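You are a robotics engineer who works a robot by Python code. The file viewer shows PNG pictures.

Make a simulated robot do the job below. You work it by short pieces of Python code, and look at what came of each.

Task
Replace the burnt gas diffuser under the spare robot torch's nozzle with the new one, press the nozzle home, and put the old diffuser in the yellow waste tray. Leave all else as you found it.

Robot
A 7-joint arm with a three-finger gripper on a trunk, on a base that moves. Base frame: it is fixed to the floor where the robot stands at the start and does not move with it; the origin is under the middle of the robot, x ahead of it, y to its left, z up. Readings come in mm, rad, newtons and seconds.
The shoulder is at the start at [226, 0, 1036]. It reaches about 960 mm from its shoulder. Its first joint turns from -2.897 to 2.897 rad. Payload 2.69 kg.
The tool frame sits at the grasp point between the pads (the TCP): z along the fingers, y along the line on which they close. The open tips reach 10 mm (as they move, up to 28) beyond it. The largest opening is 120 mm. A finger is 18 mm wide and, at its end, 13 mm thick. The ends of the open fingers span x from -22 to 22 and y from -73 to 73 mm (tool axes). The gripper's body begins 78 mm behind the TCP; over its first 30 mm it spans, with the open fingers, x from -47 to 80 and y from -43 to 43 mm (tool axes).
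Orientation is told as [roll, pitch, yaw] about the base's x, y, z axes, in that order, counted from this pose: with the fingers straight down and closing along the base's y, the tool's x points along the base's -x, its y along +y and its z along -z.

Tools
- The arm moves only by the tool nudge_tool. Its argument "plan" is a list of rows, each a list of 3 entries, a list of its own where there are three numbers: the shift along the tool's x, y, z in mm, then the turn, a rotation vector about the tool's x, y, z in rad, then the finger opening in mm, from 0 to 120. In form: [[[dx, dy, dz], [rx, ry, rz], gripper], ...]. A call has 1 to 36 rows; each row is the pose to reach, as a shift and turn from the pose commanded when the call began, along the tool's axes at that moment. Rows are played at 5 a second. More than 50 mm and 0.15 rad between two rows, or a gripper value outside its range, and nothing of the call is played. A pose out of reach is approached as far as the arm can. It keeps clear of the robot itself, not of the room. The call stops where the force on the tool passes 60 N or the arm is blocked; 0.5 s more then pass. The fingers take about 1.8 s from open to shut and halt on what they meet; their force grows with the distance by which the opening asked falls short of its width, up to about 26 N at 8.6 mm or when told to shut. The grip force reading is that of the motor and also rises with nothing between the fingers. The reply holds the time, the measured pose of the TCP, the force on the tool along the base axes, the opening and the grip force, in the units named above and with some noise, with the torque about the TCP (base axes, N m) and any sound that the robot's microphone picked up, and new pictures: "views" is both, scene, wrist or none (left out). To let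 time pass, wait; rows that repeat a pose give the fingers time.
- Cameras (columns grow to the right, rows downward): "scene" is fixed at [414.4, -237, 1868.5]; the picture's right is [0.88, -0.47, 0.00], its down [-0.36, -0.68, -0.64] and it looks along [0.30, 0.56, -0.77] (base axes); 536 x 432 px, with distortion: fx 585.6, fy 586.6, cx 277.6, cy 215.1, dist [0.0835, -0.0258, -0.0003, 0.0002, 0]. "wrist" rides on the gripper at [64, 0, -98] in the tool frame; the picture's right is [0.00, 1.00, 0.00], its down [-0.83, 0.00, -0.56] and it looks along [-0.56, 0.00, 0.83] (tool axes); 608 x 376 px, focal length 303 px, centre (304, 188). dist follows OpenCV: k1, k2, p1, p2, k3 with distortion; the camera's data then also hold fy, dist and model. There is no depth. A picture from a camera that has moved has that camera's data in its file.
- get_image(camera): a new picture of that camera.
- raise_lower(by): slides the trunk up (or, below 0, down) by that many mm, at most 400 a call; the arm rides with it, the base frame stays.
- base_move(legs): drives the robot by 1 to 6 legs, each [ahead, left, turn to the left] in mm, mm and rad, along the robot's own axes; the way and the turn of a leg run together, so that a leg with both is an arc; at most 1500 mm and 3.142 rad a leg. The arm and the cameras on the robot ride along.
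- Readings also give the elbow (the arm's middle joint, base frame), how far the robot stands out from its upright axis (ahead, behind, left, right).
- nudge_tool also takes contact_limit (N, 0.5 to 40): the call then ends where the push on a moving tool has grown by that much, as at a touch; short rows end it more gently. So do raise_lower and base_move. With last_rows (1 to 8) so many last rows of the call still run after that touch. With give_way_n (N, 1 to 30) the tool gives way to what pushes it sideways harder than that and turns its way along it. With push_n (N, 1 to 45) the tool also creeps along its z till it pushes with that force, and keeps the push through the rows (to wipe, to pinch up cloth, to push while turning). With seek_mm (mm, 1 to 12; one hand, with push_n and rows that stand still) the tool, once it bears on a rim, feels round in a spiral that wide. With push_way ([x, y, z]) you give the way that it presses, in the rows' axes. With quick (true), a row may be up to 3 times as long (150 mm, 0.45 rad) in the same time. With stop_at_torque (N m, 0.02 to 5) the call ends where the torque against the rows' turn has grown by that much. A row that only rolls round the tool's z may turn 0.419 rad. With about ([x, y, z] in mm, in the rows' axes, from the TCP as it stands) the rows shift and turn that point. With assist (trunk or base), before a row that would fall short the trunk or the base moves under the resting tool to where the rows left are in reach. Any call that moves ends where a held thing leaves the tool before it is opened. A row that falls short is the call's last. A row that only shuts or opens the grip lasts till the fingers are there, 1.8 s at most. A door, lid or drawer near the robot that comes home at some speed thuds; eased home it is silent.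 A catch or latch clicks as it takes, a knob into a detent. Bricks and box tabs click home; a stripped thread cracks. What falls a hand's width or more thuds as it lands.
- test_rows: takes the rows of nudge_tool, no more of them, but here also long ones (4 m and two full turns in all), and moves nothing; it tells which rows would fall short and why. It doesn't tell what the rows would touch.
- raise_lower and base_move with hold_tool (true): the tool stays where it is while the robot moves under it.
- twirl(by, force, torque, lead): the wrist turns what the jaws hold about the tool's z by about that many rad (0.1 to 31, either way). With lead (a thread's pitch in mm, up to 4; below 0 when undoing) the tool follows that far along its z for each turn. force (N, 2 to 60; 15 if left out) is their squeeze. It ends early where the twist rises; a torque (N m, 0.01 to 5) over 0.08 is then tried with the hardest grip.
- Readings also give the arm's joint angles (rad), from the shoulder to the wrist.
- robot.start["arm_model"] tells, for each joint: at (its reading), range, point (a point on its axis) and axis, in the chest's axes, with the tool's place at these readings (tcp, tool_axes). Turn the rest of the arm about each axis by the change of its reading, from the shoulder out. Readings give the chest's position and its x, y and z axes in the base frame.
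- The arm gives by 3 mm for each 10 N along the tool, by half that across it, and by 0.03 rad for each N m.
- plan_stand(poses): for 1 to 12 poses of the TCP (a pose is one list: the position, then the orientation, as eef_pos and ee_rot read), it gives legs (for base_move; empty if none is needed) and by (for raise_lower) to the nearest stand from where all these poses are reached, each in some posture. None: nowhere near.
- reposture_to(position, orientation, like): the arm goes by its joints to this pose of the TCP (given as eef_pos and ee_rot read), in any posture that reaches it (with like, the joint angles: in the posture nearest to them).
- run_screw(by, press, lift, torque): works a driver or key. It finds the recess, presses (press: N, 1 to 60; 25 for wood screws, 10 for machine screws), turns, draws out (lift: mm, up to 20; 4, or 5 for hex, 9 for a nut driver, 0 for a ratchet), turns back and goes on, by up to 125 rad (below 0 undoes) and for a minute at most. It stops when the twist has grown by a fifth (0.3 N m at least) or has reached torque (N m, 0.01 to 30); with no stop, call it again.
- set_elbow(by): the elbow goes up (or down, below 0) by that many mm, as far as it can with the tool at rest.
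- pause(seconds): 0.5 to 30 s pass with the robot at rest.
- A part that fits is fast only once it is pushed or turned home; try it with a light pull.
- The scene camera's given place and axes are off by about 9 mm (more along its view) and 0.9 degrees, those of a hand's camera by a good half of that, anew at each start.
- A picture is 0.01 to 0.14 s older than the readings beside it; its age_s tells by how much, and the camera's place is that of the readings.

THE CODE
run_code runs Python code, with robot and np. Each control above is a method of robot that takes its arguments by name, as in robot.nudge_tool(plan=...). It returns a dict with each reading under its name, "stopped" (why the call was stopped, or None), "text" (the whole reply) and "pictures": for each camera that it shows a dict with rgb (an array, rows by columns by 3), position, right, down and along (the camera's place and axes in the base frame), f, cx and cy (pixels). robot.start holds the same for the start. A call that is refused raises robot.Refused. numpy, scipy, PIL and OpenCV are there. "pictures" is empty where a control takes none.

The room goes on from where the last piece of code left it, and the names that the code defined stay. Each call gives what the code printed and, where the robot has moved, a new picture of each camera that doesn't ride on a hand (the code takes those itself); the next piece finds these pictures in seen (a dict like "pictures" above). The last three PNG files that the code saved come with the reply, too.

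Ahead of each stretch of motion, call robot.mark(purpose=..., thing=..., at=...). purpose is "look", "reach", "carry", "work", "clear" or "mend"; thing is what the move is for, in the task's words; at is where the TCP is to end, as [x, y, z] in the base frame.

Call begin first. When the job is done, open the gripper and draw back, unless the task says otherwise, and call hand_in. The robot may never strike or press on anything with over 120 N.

Request:
begin()

```text
The code runs in /workdir/runs/start0.
time_s: 0.0
eef_pos: [554.8, -277.5, 1096.3]
ee_rot: [0.0, 0.0, -0.001]
contact_force: [-0.4, 0.4, 0.3]
moment: [0.01, -0.02, -0.02]
width: 120.0
grasp_force: 0.1
joint angles: [1.618, 1.888, -1.042, 1.724, 2.005, -2.011, 0.29]
elbow: [238.2, -338.4, 1165.6]
trunk travel left (down, up): [-613.0, 0.0]
robot x, y, heading: [-2.1, -0.8, -0.002]
stands out: [603.0, 306.0, 306.0, 406.0]
chest position: [127.1, -0.1, 1035.6]
chest axes: [[1.0, 0.0, 0.0], [0.0, 1.0, 0.0], [0.0, 0.0, 1.0]]
at 0 s; pictures: scene
```

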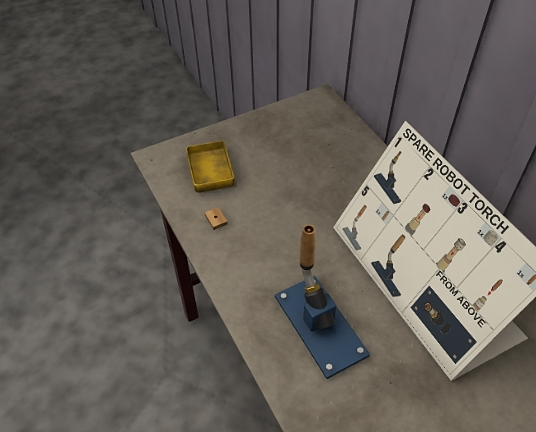

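```python
from PIL import Image
import cv2
print({k:v for k,v in robot.start.items() if k not in('pictures','text')})
s=robot.get_image(camera='scene'); w=robot.get_image(camera='wrist')
S=s['pictures']['scene']; W=w['pictures']['wrist']
print({k:v for k,v in S.items() if k!='rgb'}); print({k:v for k,v in W.items() if k!='rgb'})
Image.fromarray(S['rgb']).resize((1608,1296),Image.LANCZOS).save('s.png')
Image.fromarray(S['rgb'][110:390,320:536]).resize((216*5,280*5),Image.LANCZOS).save('s2.png')
Image.fromarray(W['rgb']).resize((1216,752),Image.LANCZOS).save('w.png')
```

```text
{'stopped': None, 'time_s': 0.0, 'eef_pos': [554.8, -277.5, 1096.3], 'ee_rot': [0.0, 0.0, -0.001], 'contact_force': [-0.4, 0.4, 0.3], 'moment': [0.01, -0.02, -0.02], 'width': 120.0, 'grasp_force': 0.1, 'joint angles': [1.618, 1.888, -1.042, 1.724, 2.005, -2.011, 0.29], 'elbow': [238.2, -338.4, 1165.6], 'trunk travel left (down, up)': [-613.0, 0.0], 'robot x, y, heading': [-2.1, -0.8, -0.002], 'stands out': [603.0, 306.0, 306.0, 406.0], 'chest position': [127.1, -0.1, 1035.6], 'chest axes': [[1.0, 0.0, 0.0], [0.0, 1.0, 0.0], [0.0, 0.0, 1.0]], 'arm_model': {'at': [1.61879, 1.8881, -1.04266, 1.72369, 2.00503, -2.0101, 0.29025], 'range': [[-2.86234, 2.86234], [-1.15192, 2.16421], [-2.56563, 2.56563], [0.03491, 2.56563], [-2.86234, 2.86234], [-2.00713, 2.00713], [-3.00197, 3.00197]], 'point': [[100.0, 0.0, 100.0], [100.0, 0.0, 0.0], [95.1, -102.5, 33.7], [114.3, -337.6, 129.2], [217.3, -340.2, 191.7], [429.5, -276.9, 295.9], [429.6, -276.9, 225.9]], 'axis': [[0.0, 0.0, -1.0], [-0.9988, 0.048, 0.0], [-0.0456, -0.949, 0.312], [-0.4904, 0.2934, 0.8206], [0.8671, 0.2587, 0.4257], [0.2857, -0.9583, 0.0006], [0.0006, -0.0004, -1.0]], 'slides': [False, False, False, False, False, False, False], 'tcp': [429.7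, -277.0, 60.5], 'tool_axes': [[-1.0, 0.0005, -0.0006], [0.0005, 1.0, -0.0004], [0.0006, -0.0004, -1.0]]}}
{'position': array([ 414.4, -237. , 1868.5]), 'right': array([ 0.8808, -0.4735,  0.    ]), 'down': array([-0.3646, -0.6784, -0.6379]), 'along': array([ 0.302 ,  0.5618, -0.7702]), 'f': 585.6, 'cx': 277.6, 'cy': 215.1, 'fy': 586.6, 'dist': array([ 0.0835, -0.0258, -0.0003,  0.0002,  0.    ]), 'model': 'radial', 'age_s': 0.107}
{'position': array([ 491.3, -277.7, 1195.2]), 'right': array([-4.1e-03,  1.0e+00, -6.0e-04]), 'down': array([0.8308, 0.0037, 0.5565]), 'along': array([ 0.5565,  0.0018, -0.8308]), 'f': 302.7, 'cx': 304.0, 'cy': 188.0, 'age_s': 0.108}
at 0 s; pictures: s.png, s2.png, w.png
```

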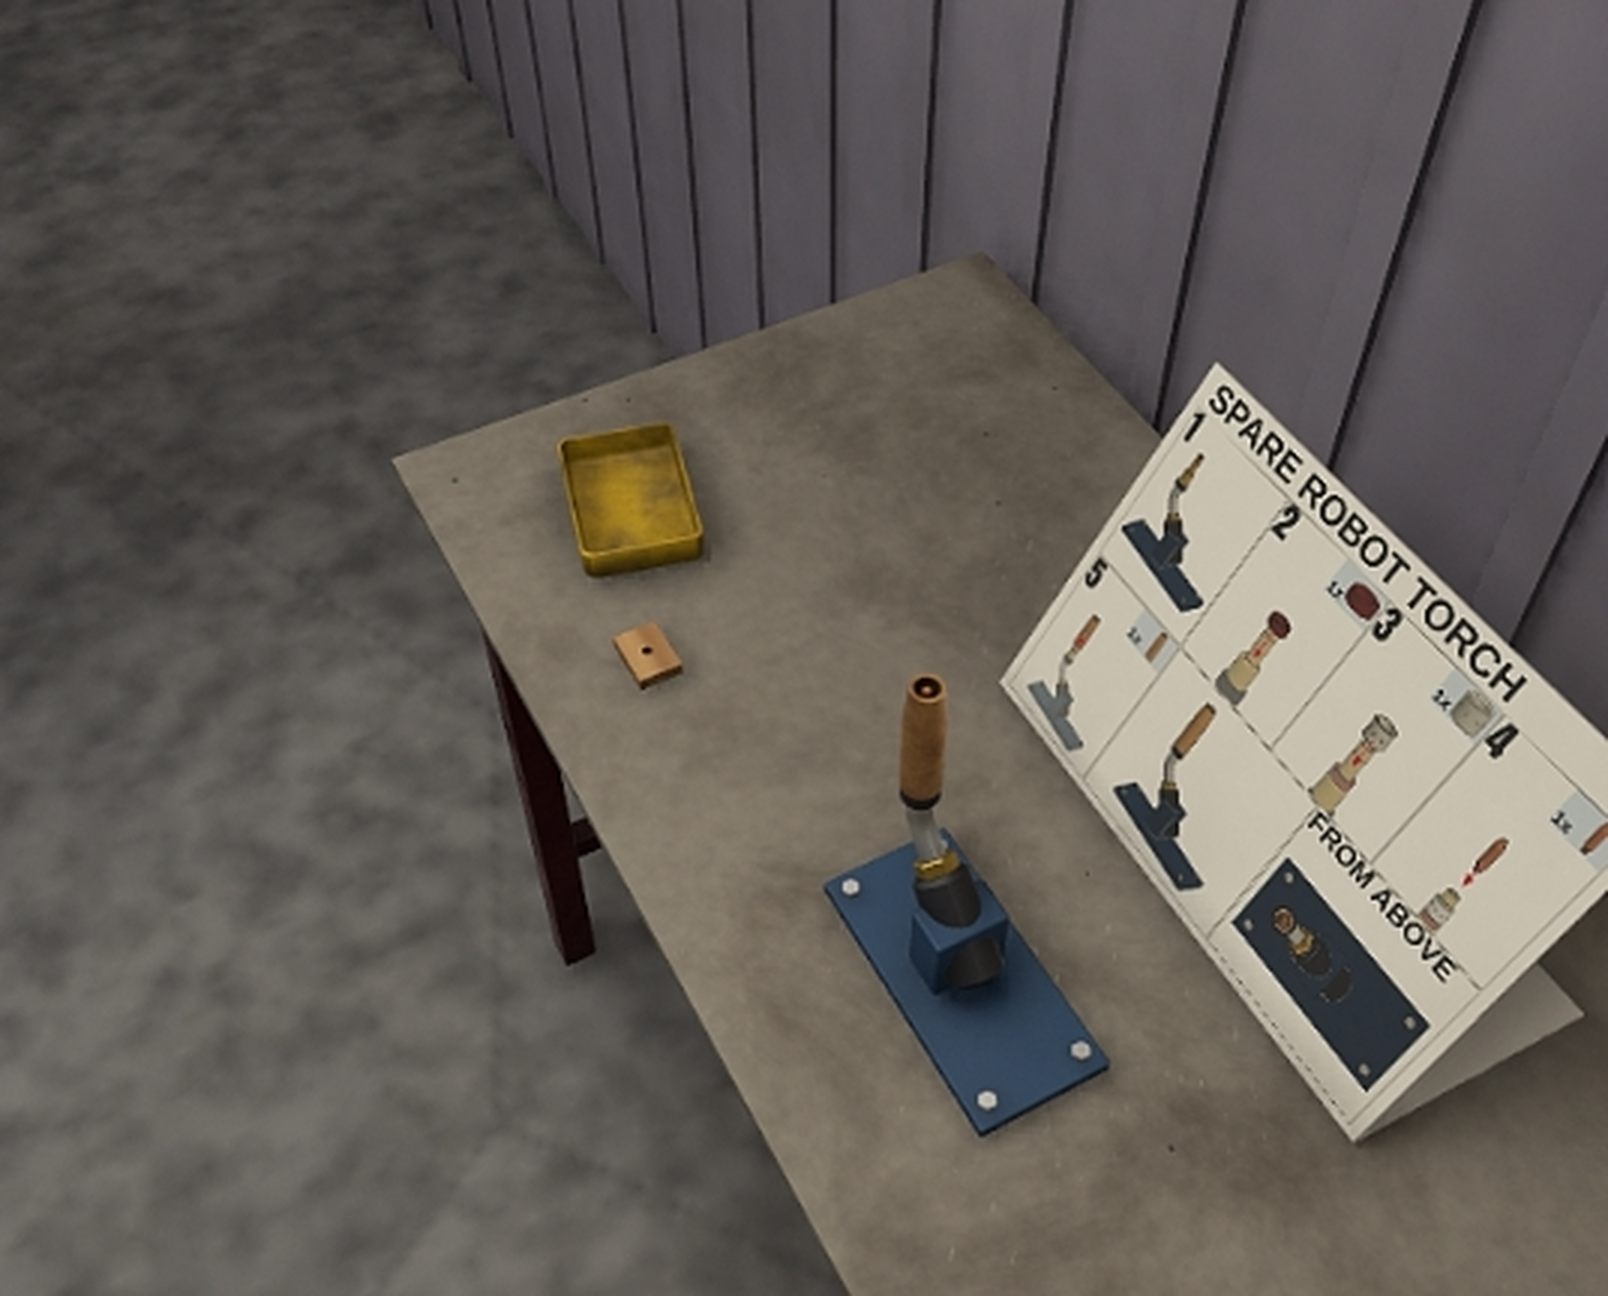

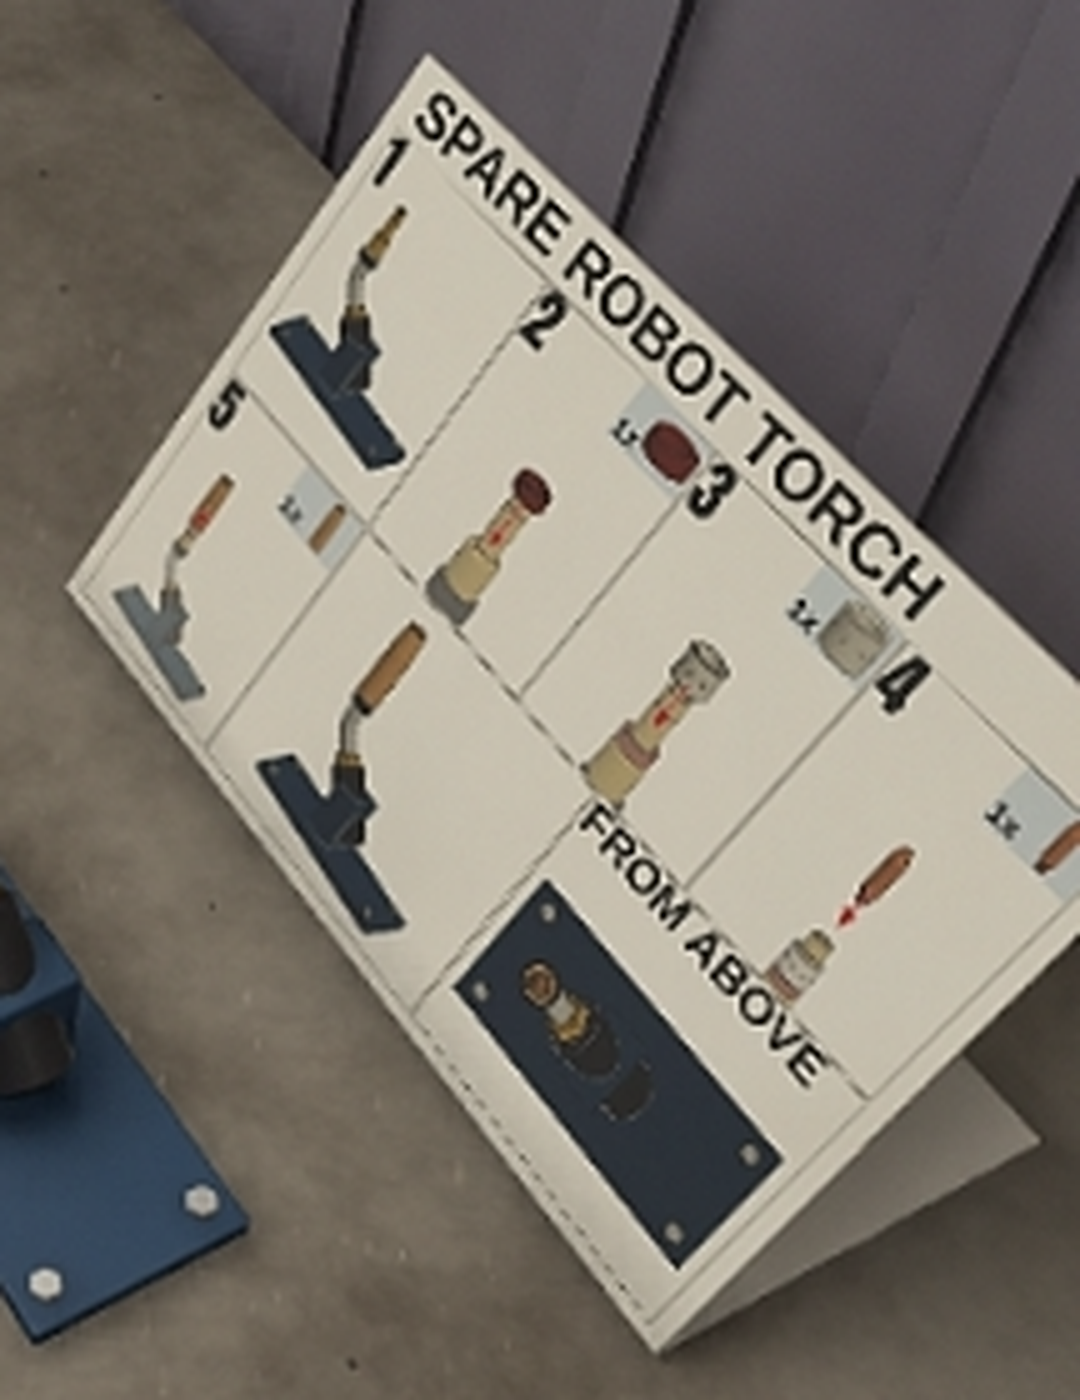

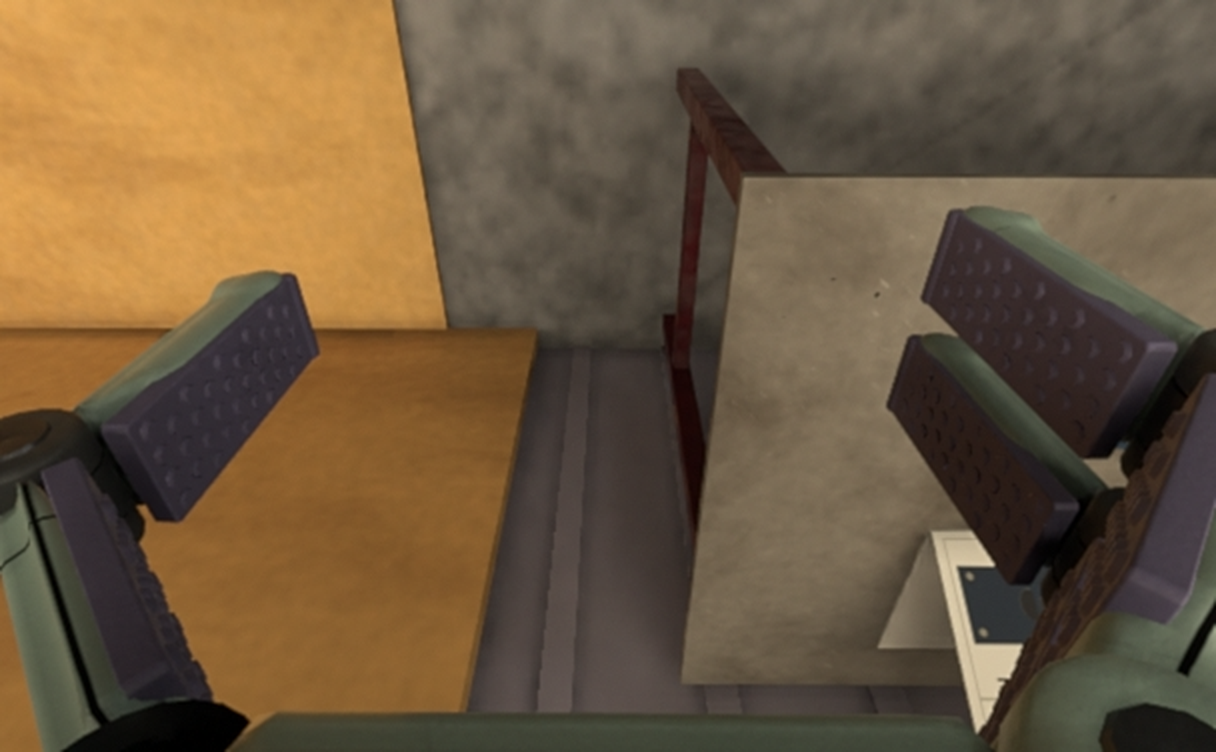

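```python
def ray(C,u,v):
    if 'dist' in C:
        K=np.array([[C['f'],0,C['cx']],[0,C['fy'],C['cy']],[0,0,1]])
        x,y=cv2.undistortPoints(np.array([[[u,v]]],float),K,np.array(C['dist']))[0,0]
    else:
        x=(u-C['cx'])/C['f'];y=(v-C['cy'])/C['f']
    d=x*np.array(C['right'])+y*np.array(C['down'])+np.array(C['along'])
    return np.array(C['position'],float),d/np.linalg.norm(d)
def onz(C,u,v,z):
    o,d=ray(C,u,v); return o+d*(z-o[2])/d[2]
def proj(C,P):
    P=np.array(P,float)-C['position']; x=P@C['right'];y=P@C['down'];z=P@C['along']
    x=x/z;y=y/z
    if 'dist' in C:
        k1,k2,p1,p2,k3=C['dist'];r=x*x+y*y;g=1+k1*r+k2*r*r
        x,y=x*g+2*p1*x*y+p2*(r+2*x*x),y*g+p1*(r+2*y*y)+2*p2*x*y
    return np.array([C['cx']+C['f']*x,C['cy']+C.get('fy',C['f'])*y]).T
def tri(*rs):
    A=np.zeros((3,3));b=np.zeros(3)
    for o,d in rs:
        M=np.eye(3)-np.outer(d,d);A+=M;b+=M@o
    p=np.linalg.solve(A,b)
    return p,[float(np.linalg.norm(np.cross(p-o,d))) for o,d in rs]
np.set_printoptions(precision=2,suppress=True)
print(tri(ray(S,452,380),ray(W,466,266)))
print(tri(ray(S,527.5,337.5),ray(W,439,323.5)))
# average multiple images
def avg(cam,n=8):
    ps=[robot.get_image(camera=cam)['pictures'][cam] for i in range(n)]
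    C=dict(ps[0]);C['rgb']=np.mean([p['rgb'] for p in ps],0).round().astype(np.uint8)
    for k in('position','right','down','along'): C[k]=np.mean([p[k] for p in ps],0)
    return C
S=avg('scene'); W0=avg('wrist')
def crop(C,u0,v0,u1,v1,k,name):
    Image.fromarray(C['rgb'][v0:v1,u0:u1]).resize(((u1-u0)*k,(v1-v0)*k),Image.BICUBIC).save(name)
crop(S,260,210,380,385,7,'a.png')
src=np.float32([[405.5,120.5],[566,270],[452,380],[333,227]])
H=cv2.getPerspectiveTransform(src,np.float32([[20,20],[1380,20],[1380,980],[20,980]]))
Image.fromarray(cv2.warpPerspective(S['rgb'],H,(1400,1000),flags=cv2.INTER_CUBIC)).save('b.png')
crop(S,170,130,260,240,8,'c.png')
```

```text
(array([930.11,  27.56, 803.58]), [1.6112558571484779, 1.6112558571482074])
(array([1123.09,   28.85,  798.35]), [0.0813247898847482, 0.0813247898845679])
at 0 s; pictures: a.png, b.png, c.png
```

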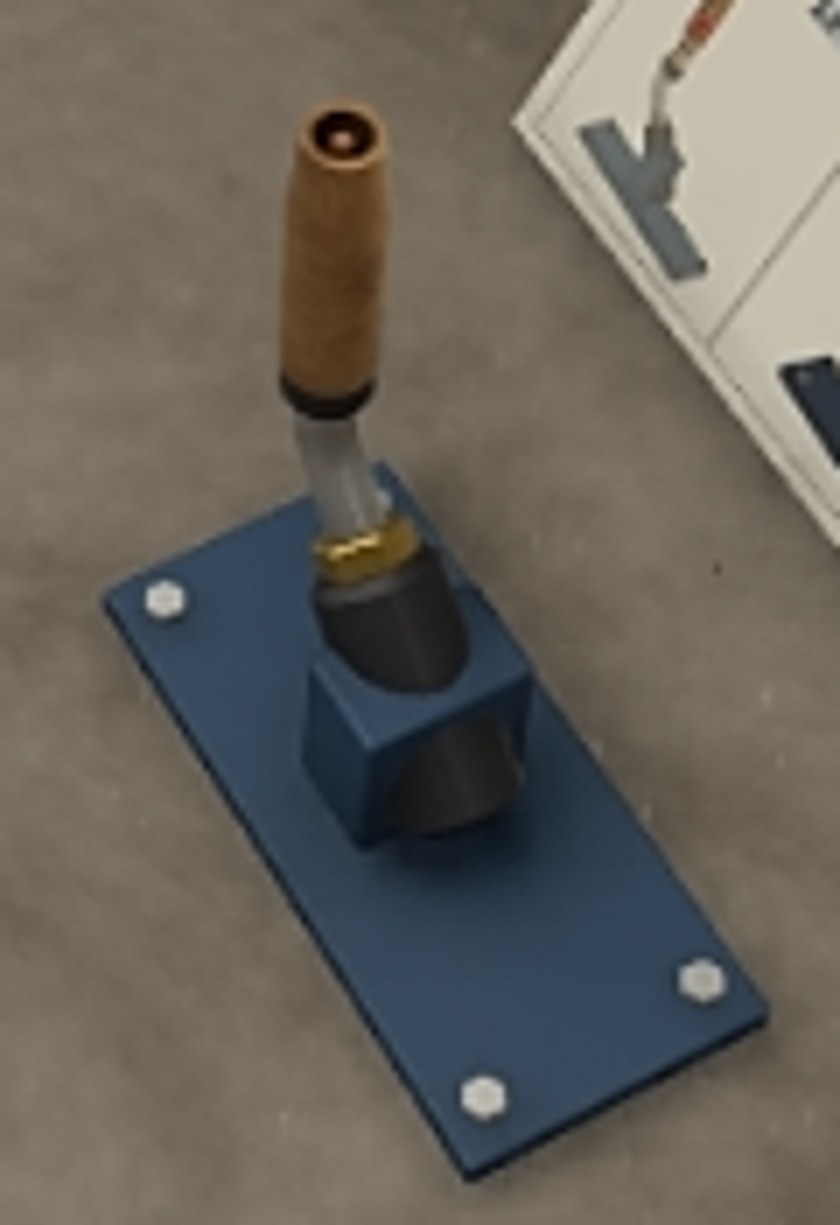

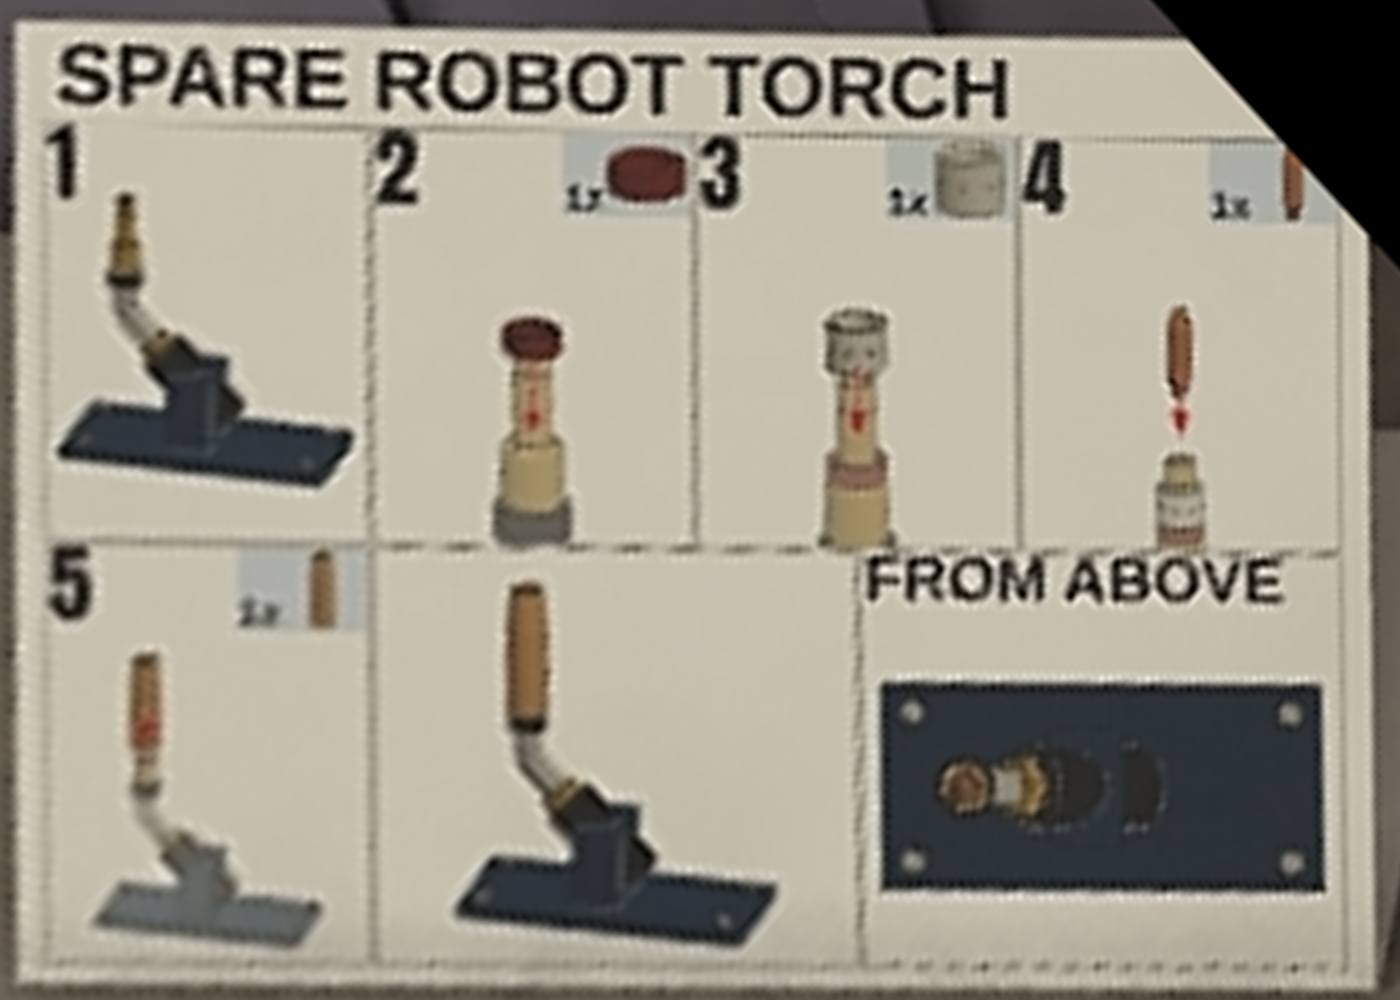

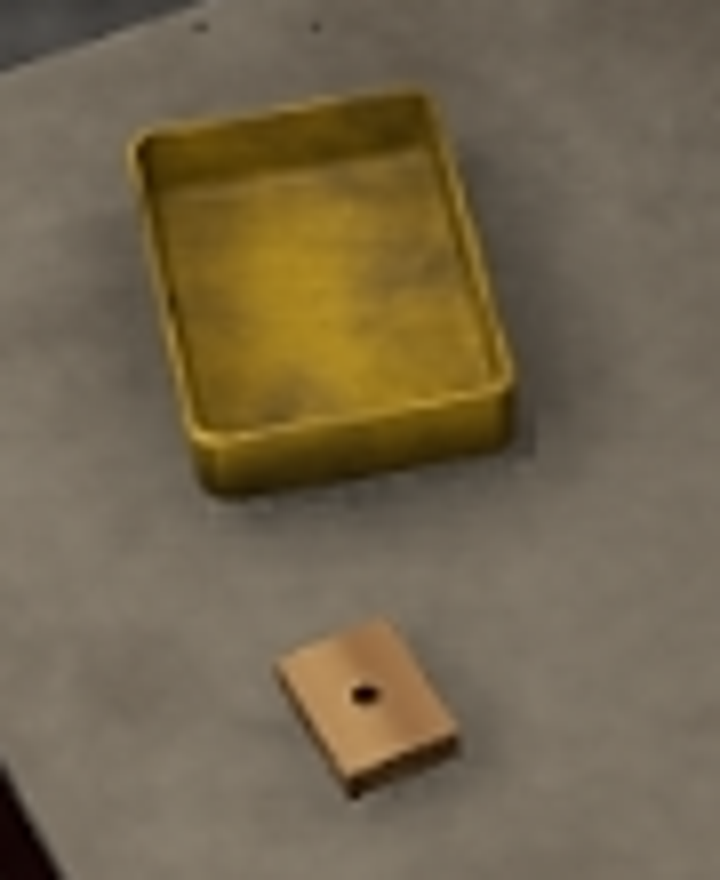

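```python
for n,(u,v,z) in dict(pl1=(260+102/7,210+597/7,808),pl2=(260+385/7,210+462/7,808),pl3=(260+768/7,210+1010/7,808),pl4=(260+470/7,210+1170/7,808),
 b1=(260+165/7,210+598/7,812),b3=(260+701/7,210+979/7,812),b4=(260+484/7,210+1096/7,812),
 hole=(170+365/8,130+693/8,812),bl1=(170+275/8,130+662/8,812),bl2=(170+385/8,130+618/8,812),bl3=(170+460/8,130+733/8,812),bl4=(170+348/8,130+779/8,812),
 t1=(170+130/8,130+135/8,830),t2=(170+430/8,130+85/8,830),t3=(170+515/8,130+385/8,830),t4=(170+198/8,130+443/8,830),
 tc1=(131,153,800),tc2=(327,84,800),tc3=(283,431,800),pc=(333,227,800)).items():
    print(n,onz(S,u-.5,v-.5,z))
for z in (800,900,950,980,1000,1020,1040):
    print(z,onz(S,260+343/7-.5,210+133/7-.5,z),onz(S,260+328/7-.5,210+375/7-.5,z))
print(onz(W0,371,88,800),onz(W0,341,342,800),onz(W0,607,89,800))
```

```text
pl1 [720.44 348.03 808.  ]
pl2 [820.34 349.49 808.  ]
pl3 [821.56 142.   808.  ]
pl4 [723.66 141.04 808.  ]
b1 [735.79 336.56 812.  ]
b3 [808.78 157.09 812.  ]
b4 [736.99 155.95 812.  ]
hole [698.59 600.03 812.  ]
bl1 [680.23 623.27 812.  ]
bl2 [715.68 623.46 812.  ]
bl3 [716.62 573.28 812.  ]
bl4 [681.04 573.09 812.  ]
t1 [723.18 830.39 830.  ]
t2 [816.81 806.53 830.  ]
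t3 [783.91 674.72 830.  ]
t4 [689.89 698.07 830.  ]
tc1 [598.   906.71 800.  ]
tc2 [1191.51  910.    800.  ]
tc3 [602.87  94.95 800.  ]
pc [929.72 451.5  800.  ]
800 [877.51 472.81 800.  ] [824.25 390.75 800.  ]
900 [834.17 406.38 900.  ] [785.89 332.   900.  ]
950 [812.5  373.17 950.  ] [766.71 302.63 950.  ]
980 [799.5  353.24 980.  ] [755.21 285.   980.  ]
1000 [ 790.83  339.95 1000.  ] [ 747.53  273.25 1000.  ]
1020 [ 782.16  326.67 1020.  ] [ 739.86  261.5  1020.  ]
1040 [ 773.49  313.38 1040.  ] [ 732.19  249.75 1040.  ]
[ 600.78 -191.27  800.  ] [1197.41 -186.85  800.  ] [600.76 112.89 800.  ]
at 0 s; pictures: none, as the robot has not moved
```

```python
from scipy.spatial.transform import Rotation as Rot
from scipy.optimize import least_squares
AM=robot.start['arm_model']; q0=np.array(AM['at']); RNG=np.array(AM['range'])
R0=np.diag([-1.,1,-1])
def Rof(rpy): return Rot.from_euler('xyz',rpy).as_matrix()@R0
def rpyof(R): return Rot.from_matrix(R@R0.T).as_euler('xyz')
def fk(q,chest=np.array([127.1,-0.1,1035.6]),full=False):
    R=np.eye(3);t=np.zeros(3);pts=[]
    for i in range(7):
        a=np.array(AM['axis'][i]);a=a/np.linalg.norm(a);p=np.array(AM['point'][i])
        pts.append(R@p+t+chest)
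        Ri=Rot.from_rotvec(a*(q[i]-q0[i])).as_matrix()
        t=t+R@(p-Ri@p);R=R@Ri
    P=R@np.array(AM['tcp'])+t+chest; RR=R@np.array(AM['tool_axes']).T
    return (P,RR,pts) if full else (P,RR)
def ik(P,R,qi,chest=np.array([127.1,-0.1,1035.6]),w=0.5):
    def f(q):
        p,r=fk(q,chest); return np.r_[p-P,300*Rot.from_matrix(r@R.T).as_rotvec(),w*(q-qi)]
    s=least_squares(f,np.clip(qi,RNG[:,0]+1e-3,RNG[:,1]-1e-3),bounds=(RNG[:,0],RNG[:,1]))
    return s.x,np.linalg.norm(s.fun[:6])
for P in ([771,311,980],[771,311,1060],[771,311,1120],[771,311,1150],[771,311,1180],[750,750,850],[850,440,815],[700,450,870]):
    for yaw in (0,0.5):
        q,e=ik(np.array(P,float),Rof([0,0,yaw]),q0); print(P,yaw,q,round(e,1))
print(robot.plan_stand(poses=[[771,311,980,0,0,0],[771,311,1140,0,0,0],[750,750,840,0,0,0],[860,450,815,0,0,0]])['text'])
print(robot.plan_stand(poses=[[771,311,980,0,0,0],[771,311,1140,0,0,0]])['text'])
```

```text
[771, 311, 980] 0 [ 0.05  1.82 -1.44  1.09  1.74 -1.8   1.08] 0.0
[771, 311, 980] 0.5 [ 0.04  1.81 -1.42  1.09  1.72 -1.81  0.58] 0.0
[771, 311, 1060] 0 [-0.03  1.93 -1.41  0.91  1.77 -1.91  1.  ] 0.0
[771, 311, 1060] 0.5 [-0.03  1.93 -1.4   0.91  1.76 -1.92  0.5 ] 0.0
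[771, 311, 1120] 0 [-0.15  2.02 -1.43  0.67  1.76 -2.01  0.89] 0.0
[771, 311, 1120] 0.5 [-0.15  2.02 -1.43  0.67  1.76 -2.01  0.39] 0.0
[771, 311, 1150] 0 [-0.26  2.13 -1.71  0.45  1.95 -2.01  0.76] 0.0
[771, 311, 1150] 0.5 [-0.26  2.13 -1.71  0.45  1.95 -2.01  0.26] 0.0
[771, 311, 1180] 0 [-0.28  2.16 -1.76  0.41  1.99 -2.01  0.73] 13.1
[771, 311, 1180] 0.5 [-0.28  2.16 -1.76  0.41  1.99 -2.01  0.23] 13.1
[750, 750, 850] 0 [-0.87  1.63 -1.75  0.2   1.73 -1.29  1.06] 151.8
[750, 750, 850] 0.5 [-0.87  1.65 -1.88  0.2   1.86 -1.28  0.56] 151.8
[850, 440, 815] 0 [-0.52  1.61 -1.75  0.2   1.75 -1.51  0.71] 30.9
[850, 440, 815] 0.5 [-0.52  1.61 -1.76  0.2   1.76 -1.51  0.21] 30.9
[700, 450, 870] 0 [-0.23  1.65 -1.49  1.06  1.6  -1.68  1.29] 0.0
[700, 450, 870] 0.5 [-0.23  1.65 -1.49  1.06  1.6  -1.68  0.79] 0.0
legs: [[150.0, 300.0, 0.0]]
by: 0.0
legs: [[150.0, 75.0, 0.0]]
by: 0.0
at 0 s; pictures: scene
```

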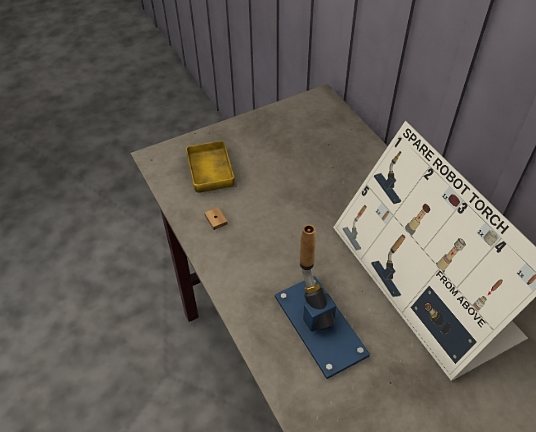

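```python
def margin(P,R,chest):
    def f(q):
        p,r=fk(q,chest); m=np.minimum(q-RNG[:,0],RNG[:,1]-q)
        return np.r_[p-P,300*Rot.from_matrix(r@R.T).as_rotvec(),3*np.exp(-m/0.15)]
    s=least_squares(f,np.array([0.3,1.9,-1.4,1.2,1.7,-1.8,.8]),bounds=(RNG[:,0],RNG[:,1]))
    return s.x,np.linalg.norm(s.fun[:6]),np.min(np.minimum(s.x-RNG[:,0],RNG[:,1]-s.x))
for bx,by in ((0,400),(50,350),(50,450),(100,350),(100,450),(150,300),(150,400)):
    ch=np.array([127.1+bx,by,1035.6]);print(bx,by,end=': ')
    for P in ([771,311,980],[771,311,1060],[771,311,1120],[771,311,1150],[750,750,840],[860,450,815]):
        q,e,m=margin(np.array(P,float),R0,ch);print(round(e,1),round(m,2),end=' | ')
    print()
```

```text
0 400: 0.0 0.28 | 0.0 0.17 | 0.1 0.08 | 0.2 0.03 | 0.0 0.46 | 0.0 0.5 | 
50 350: 0.0 0.29 | 0.0 0.18 | 0.1 0.09 | 0.2 0.04 | 0.0 0.46 | 0.0 0.5 | 
50 450: 0.0 0.28 | 0.0 0.17 | 0.1 0.09 | 0.2 0.04 | 0.0 0.46 | 0.0 0.5 | 
100 350: 0.0 0.29 | 0.0 0.18 | 0.1 0.1 | 0.1 0.05 | 0.0 0.46 | 0.0 0.5 | 
100 450: 0.0 0.29 | 0.0 0.18 | 0.1 0.09 | 0.1 0.05 | 0.0 0.46 | 0.0 0.5 | 
150 300: 0.0 0.3 | 0.0 0.19 | 0.1 0.1 | 0.1 0.06 | 0.0 0.46 | 0.0 0.5 | 
150 400: 0.0 0.3 | 0.0 0.19 | 0.1 0.1 | 0.1 0.06 | 0.0 0.46 | 0.0 0.5 |
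at 0 s; pictures: none, as the robot has not moved
```

```python
robot.mark(purpose='reach',thing='nozzle of the spare torch',at=[675,103,1096])
r=robot.base_move(legs=[[120,380,0]]);print(r['text'])
print({k:v for k,v in r['pictures']['scene'].items() if k!='rgb'})
W1=avg('wrist');crop(W1,0,0,608,376,2,'w.png')
S1=avg('scene');crop(S1,0,0,536,432,3,'s.png')
```

```text
time_s: 3.8
eef_pos: [676.0, 102.8, 1096.0]
ee_rot: [0.0, 0.0, -0.001]
contact_force: [0.3, 0.1, -0.6]
moment: [0.0, -0.02, 0.04]
width: 120.0
grasp_force: 0.1
joint angles: [1.618, 1.888, -1.042, 1.724, 2.005, -2.011, 0.29]
elbow: [358.3, 43.7, 1166.3]
trunk travel left (down, up): [-613.0, 0.0]
robot x, y, heading: [115.4, 381.9, 0.0]
stands out: [603.0, 306.0, 306.0, 406.0]
chest position: [245.8, 381.5, 1036.6]
chest axes: [[1.0, 0.0001, -0.0001], [-0.0001, 1.0, -0.0001], [0.0001, 0.0001, 1.0]]
{'position': array([ 414.4, -237. , 1868.5]), 'right': array([ 0.88, -0.47,  0.  ]), 'down': array([-0.36, -0.68, -0.64]), 'along': array([ 0.3 ,  0.56, -0.77]), 'f': 585.6, 'cx': 277.6, 'cy': 215.1, 'fy': 586.6, 'dist': array([ 0.08, -0.03, -0.  ,  0.  ,  0.  ]), 'model': 'radial', 'age_s': 0.098}
at 4 s; pictures: scene, w.png, s.png
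```

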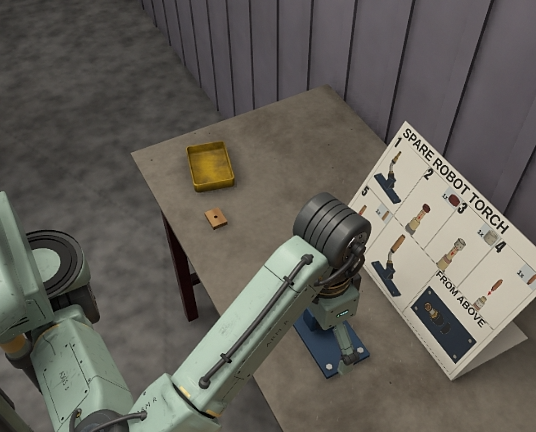

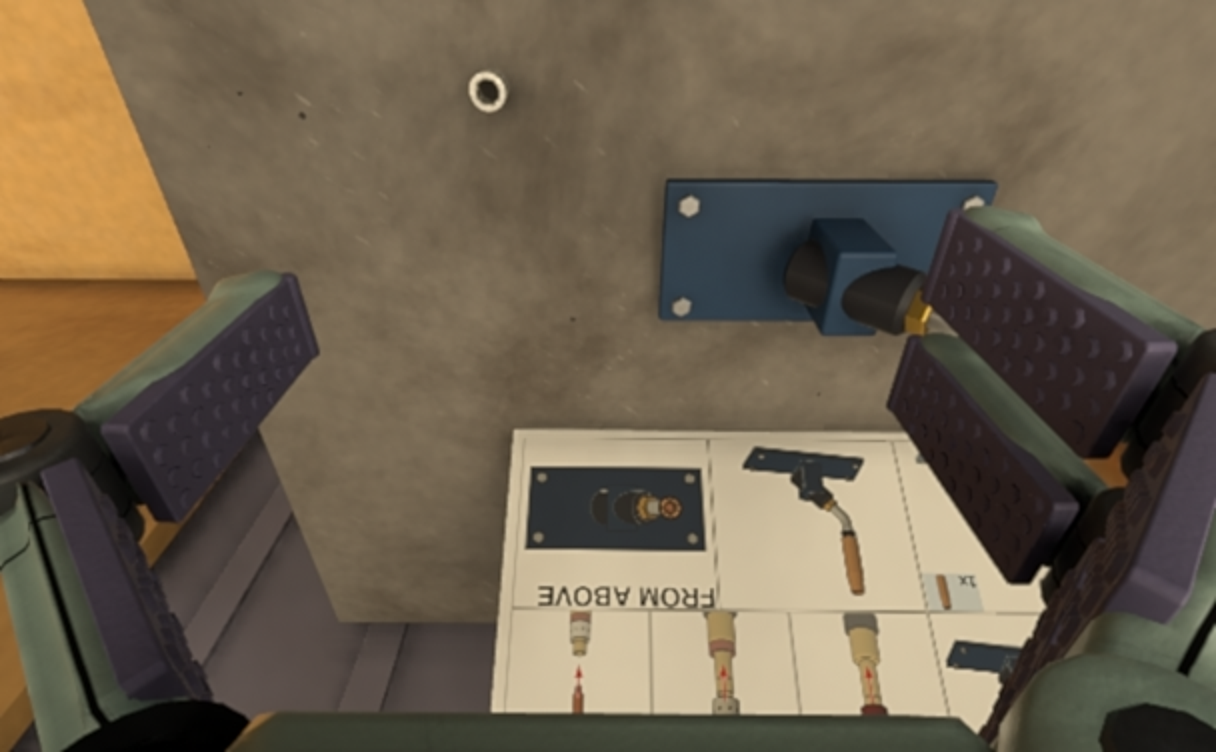

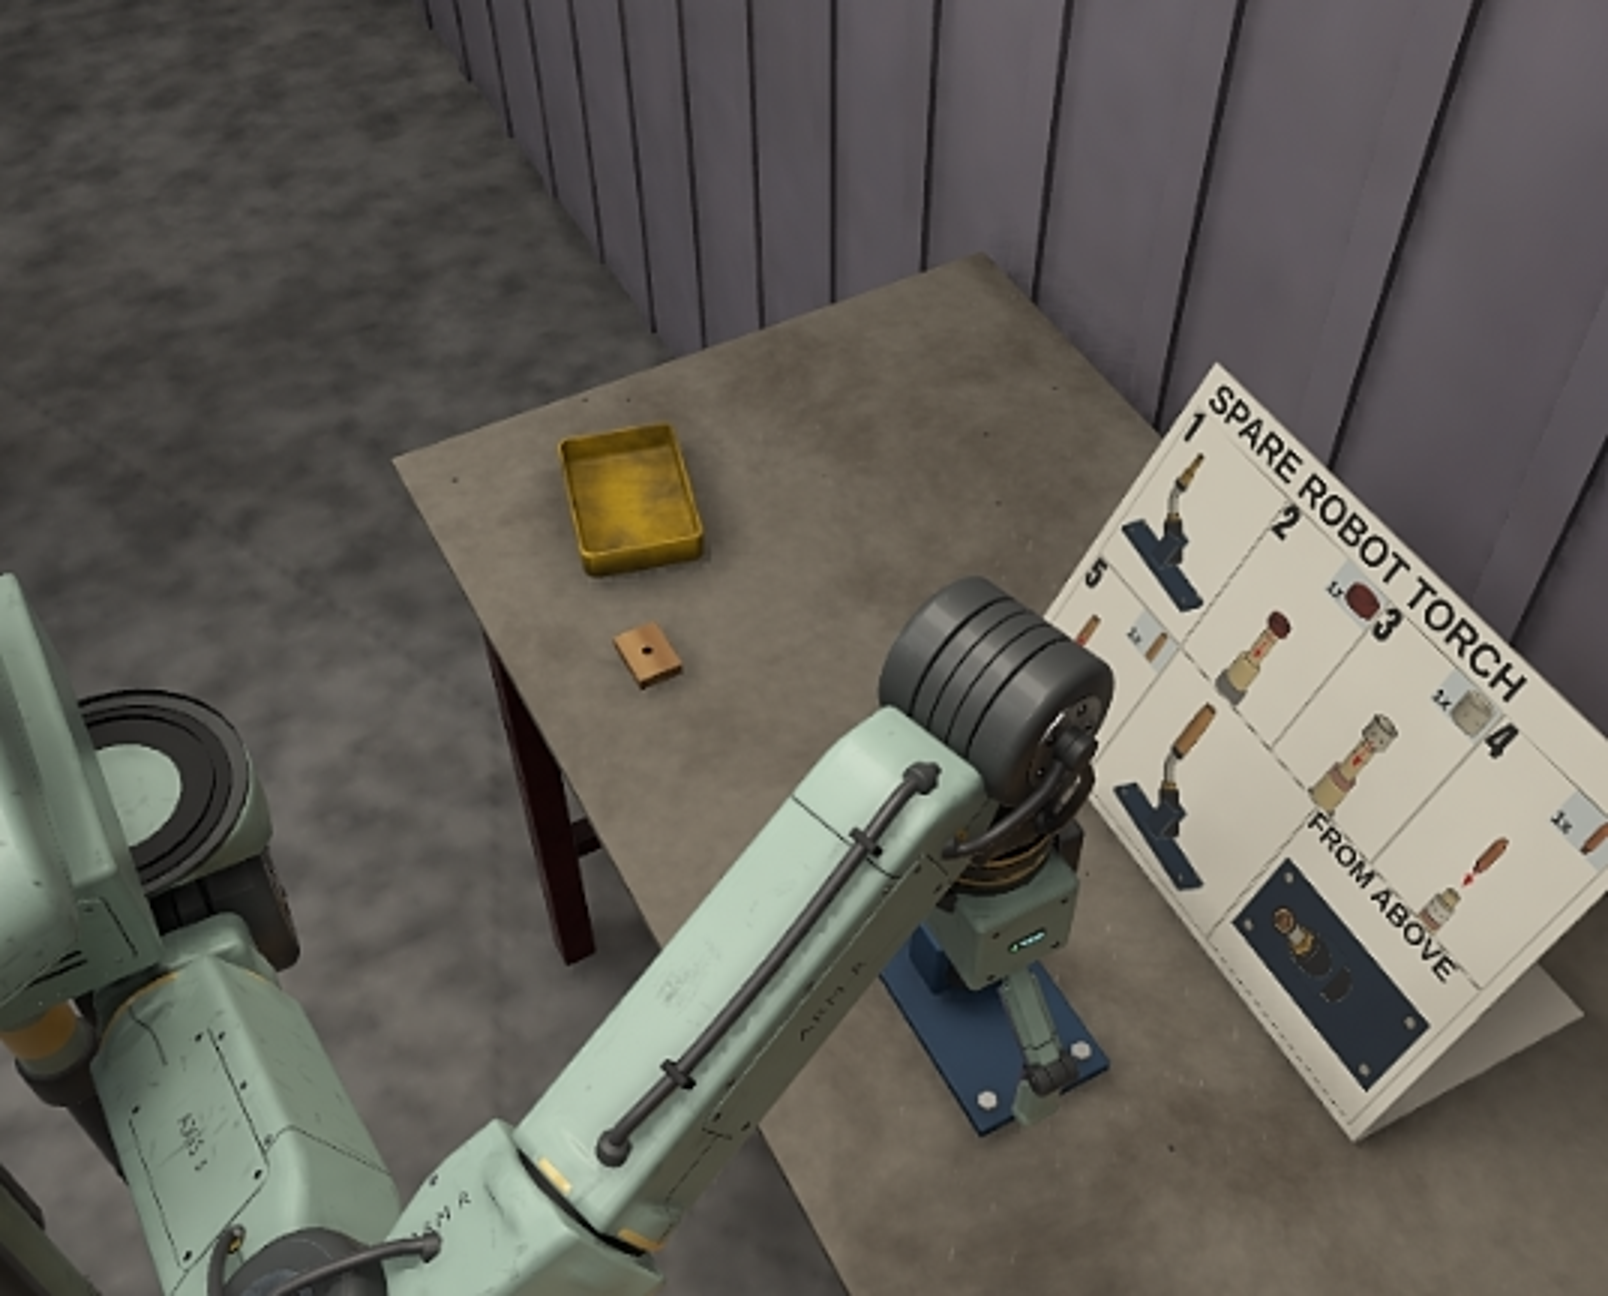

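```python
print('new',onz(W1,243.5,45.5,818))
for n,(u,v) in dict(b4=(344.2,102.7),b3=(340.7,153),).items(): print(n,onz(W1,u,v,812))
print(tri(ray(W1,344.2,102.7),ray(S,260+484/7-.5,210+1096/7-.5)),tri(ray(W1,340.7,153),ray(S,260+701/7-.5,210+979/7-.5)))
crop(W1,215,20,275,70,14,'a.png')
Image.fromarray(W1['rgb'][205:360,240:530][::-1,::-1]).resize((290*5,155*5),Image.BICUBIC).save('b.png')
# commanded-pose bookkeeping
CP=np.array(r['eef_pos'],float);CR=Rof(r['ee_rot']);CG=120.
def show(r):
    print({k:r[k] for k in r if k in('stopped','time_s','eef_pos','ee_rot','contact_force','moment','width','grasp_force','joint angles')})
    known=('time_s','eef_pos','ee_rot','contact_force','moment','width','grasp_force','joint angles','elbow','trunk travel','robot x','stands out','chest ')
    for l in r['text'].splitlines():
        if not l.startswith(known): print('  >',l)
def rows(way,step=40,rstep=0.12,ease=True):
    # way: list of (P,R,g) absolute; returns rows relative to commanded pose
    out=[];p,R,g=CP,CR,CG
    for w in way:
        P2=np.array(w[0],float);R2=R if w[1] is None else w[1];g2=g if w[2] is None else w[2]
        st=w[3] if len(w)>3 else step
        rv=Rot.from_matrix(R2@R.T).as_rotvec()
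        n=max(1,int(np.ceil(np.linalg.norm(P2-p)/st-1e-6)),int(np.ceil(np.linalg.norm(rv)/rstep)))
        for i in range(1,n+1):
            t=i/n;Pi=p+(P2-p)*t;Ri=Rot.from_rotvec(rv*t).as_matrix()@R
            out.append([(CR.T@(Pi-CP)).tolist(),Rot.from_matrix(CR.T@Ri).as_rotvec().tolist(),float(g2)])
        p,R,g=P2,R2,g2
    return out,(p,R,g)
def go(way,step=40,**kw):
    global CP,CR,CG
    pl,end=rows(way,step)
    r=robot.nudge_tool(plan=pl,**kw);show(r)
    if r['stopped'] or 'push_n' in kw or 'give_way_n' in kw:
        CP=np.array(r['eef_pos'],float);CR=Rof(r['ee_rot']);CG=end[2]
    else: CP,CR,CG=end
    return r
robot.mark(purpose='reach',thing='nozzle of the spare torch',at=[771,311,1010])
r=go([([725,311,1085],R0,70)])
W2=avg('wrist');crop(W2,0,0,608,376,2,'w.png')
```

```text
new [666.95  34.13 818.  ]
b4 [734.35 154.69 812.  ]
b3 [806.23 155.32 812.  ]
(array([734.56, 154.38, 815.52]), [1.3009096584363247, 1.3009096584363142]) (array([807.17, 155.91, 812.85]), [1.3796667117991448, 1.3796667117990251])
{'stopped': None, 'time_s': 5.4, 'eef_pos': [723.1, 312.1, 1085.3], 'ee_rot': [-0.006, 0.0, -0.002], 'contact_force': [0.4, 0.0, 0.2], 'moment': [0.01, 0.0, -0.02], 'width': 70.0, 'grasp_force': 0.1, 'joint angles': [1.292, 2.049, -1.1, 1.89, 2.187, -1.817, 0.792]}
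  > joints allow a turn about the tool's z of: [0.0, -3.84]
at 5 s; pictures: scene, a.png, b.png, w.png
```

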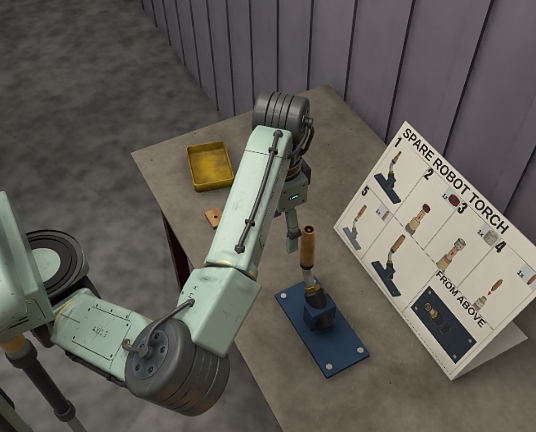

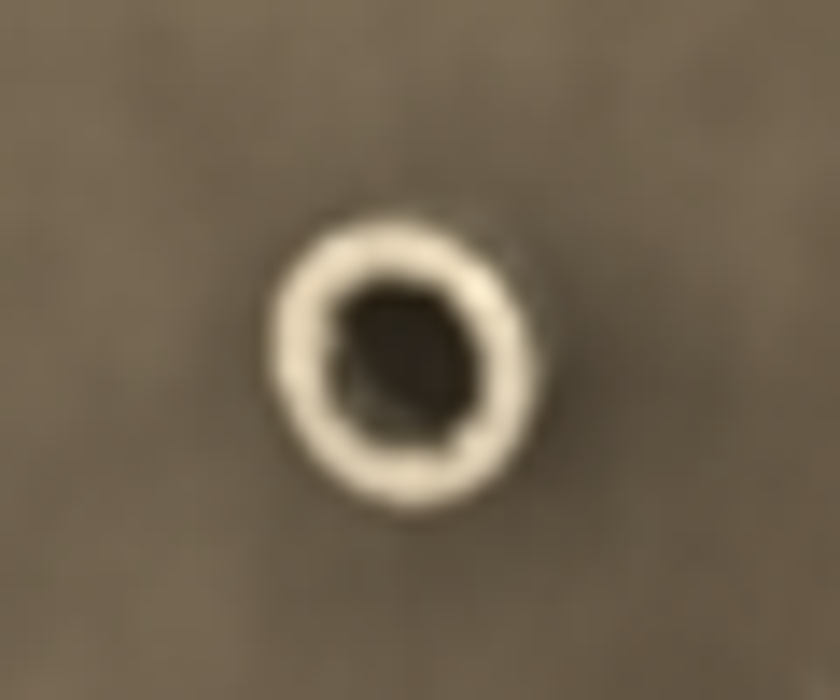

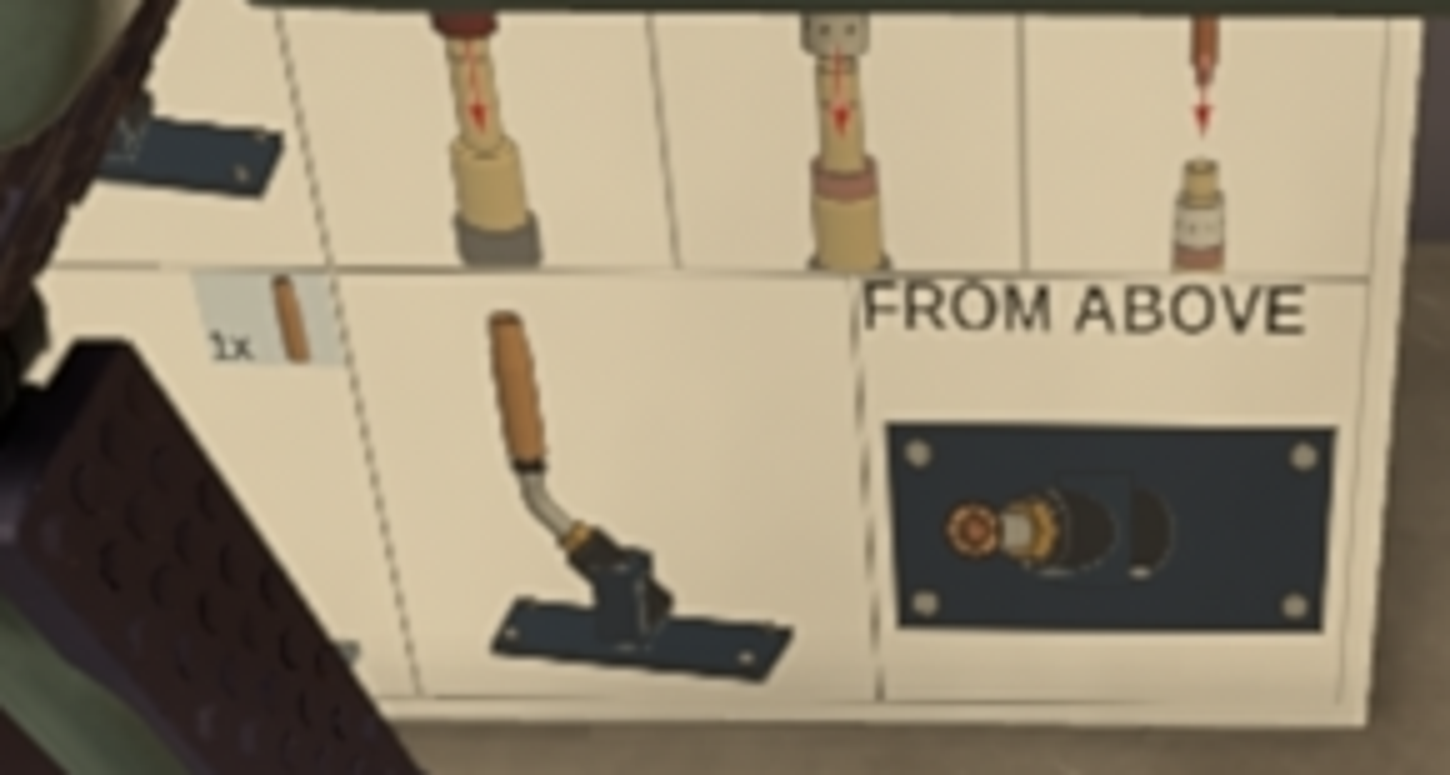

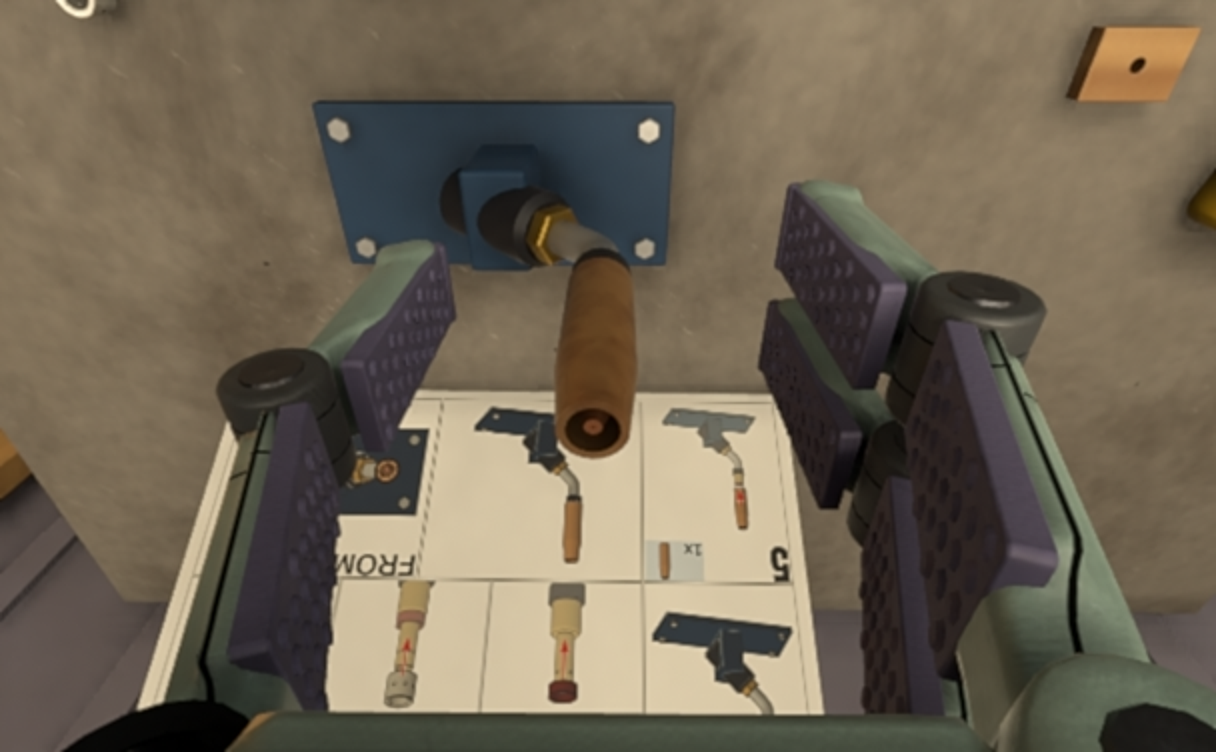

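```python
crop(W2,260,110,340,240,9,'a.png')
print(tri(ray(W2,296.5,214),ray(S,260+343/7,210+133/7)))
for (u,v),(us,vs) in (((169,65),(484,1096)),((182.5,123.5),(701,979)),((324.5,65.3),(165,598))):
    print(tri(ray(W2,u,v),ray(S,260+us/7,210+vs/7)))
print(tri(ray(W2,169,65),ray(W1,344.7,103.2)),tri(ray(W2,182.5,123.5),ray(W1,341.2,153.5)))
for u,v in ((169,65),(182.5,123.5),(324.5,65.3),(322.5,124)): print(onz(W2,u,v,812))
st=robot.get_image(camera='wrist');print(st.keys(), st['text'])
print({k:v for k,v in W2.items() if k!='rgb'})
```

```text
(array([ 771.41,  308.9 , 1043.92]), [0.6189062354834556, 0.6189062354834945])
(array([736.45, 154.61, 812.11]), [0.7881189623903445, 0.7881189623907843])
(array([807.8 , 155.19, 813.16]), [0.7786329237619484, 0.7786329237617932])
(array([736.  , 335.87, 810.49]), [0.5847844366808426, 0.5847844366810385])
(array([735.13, 155.21, 812.8 ]), [0.3868097208102366, 0.38680972081039133]) (array([806.29, 155.76, 814.04]), [0.2951820078185539, 0.2951820078183373])
[735.68 154.74 812.  ]
[807.42 154.79 812.  ]
[735.1  335.88 812.  ]
[807.05 336.3  812.  ]
dict_keys(['stopped', 'text', 'taken', 'pictures']) taken
{'position': array([ 658.5,  313.2, 1184.3]), 'right': array([-0.,  1., -0.]), 'down': array([0.83, 0.01, 0.56]), 'along': array([ 0.56, -0.  , -0.83]), 'f': 302.7, 'cx': 304.0, 'cy': 188.0, 'age_s': 0.097}
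at 5 s; pictures: a.png
```

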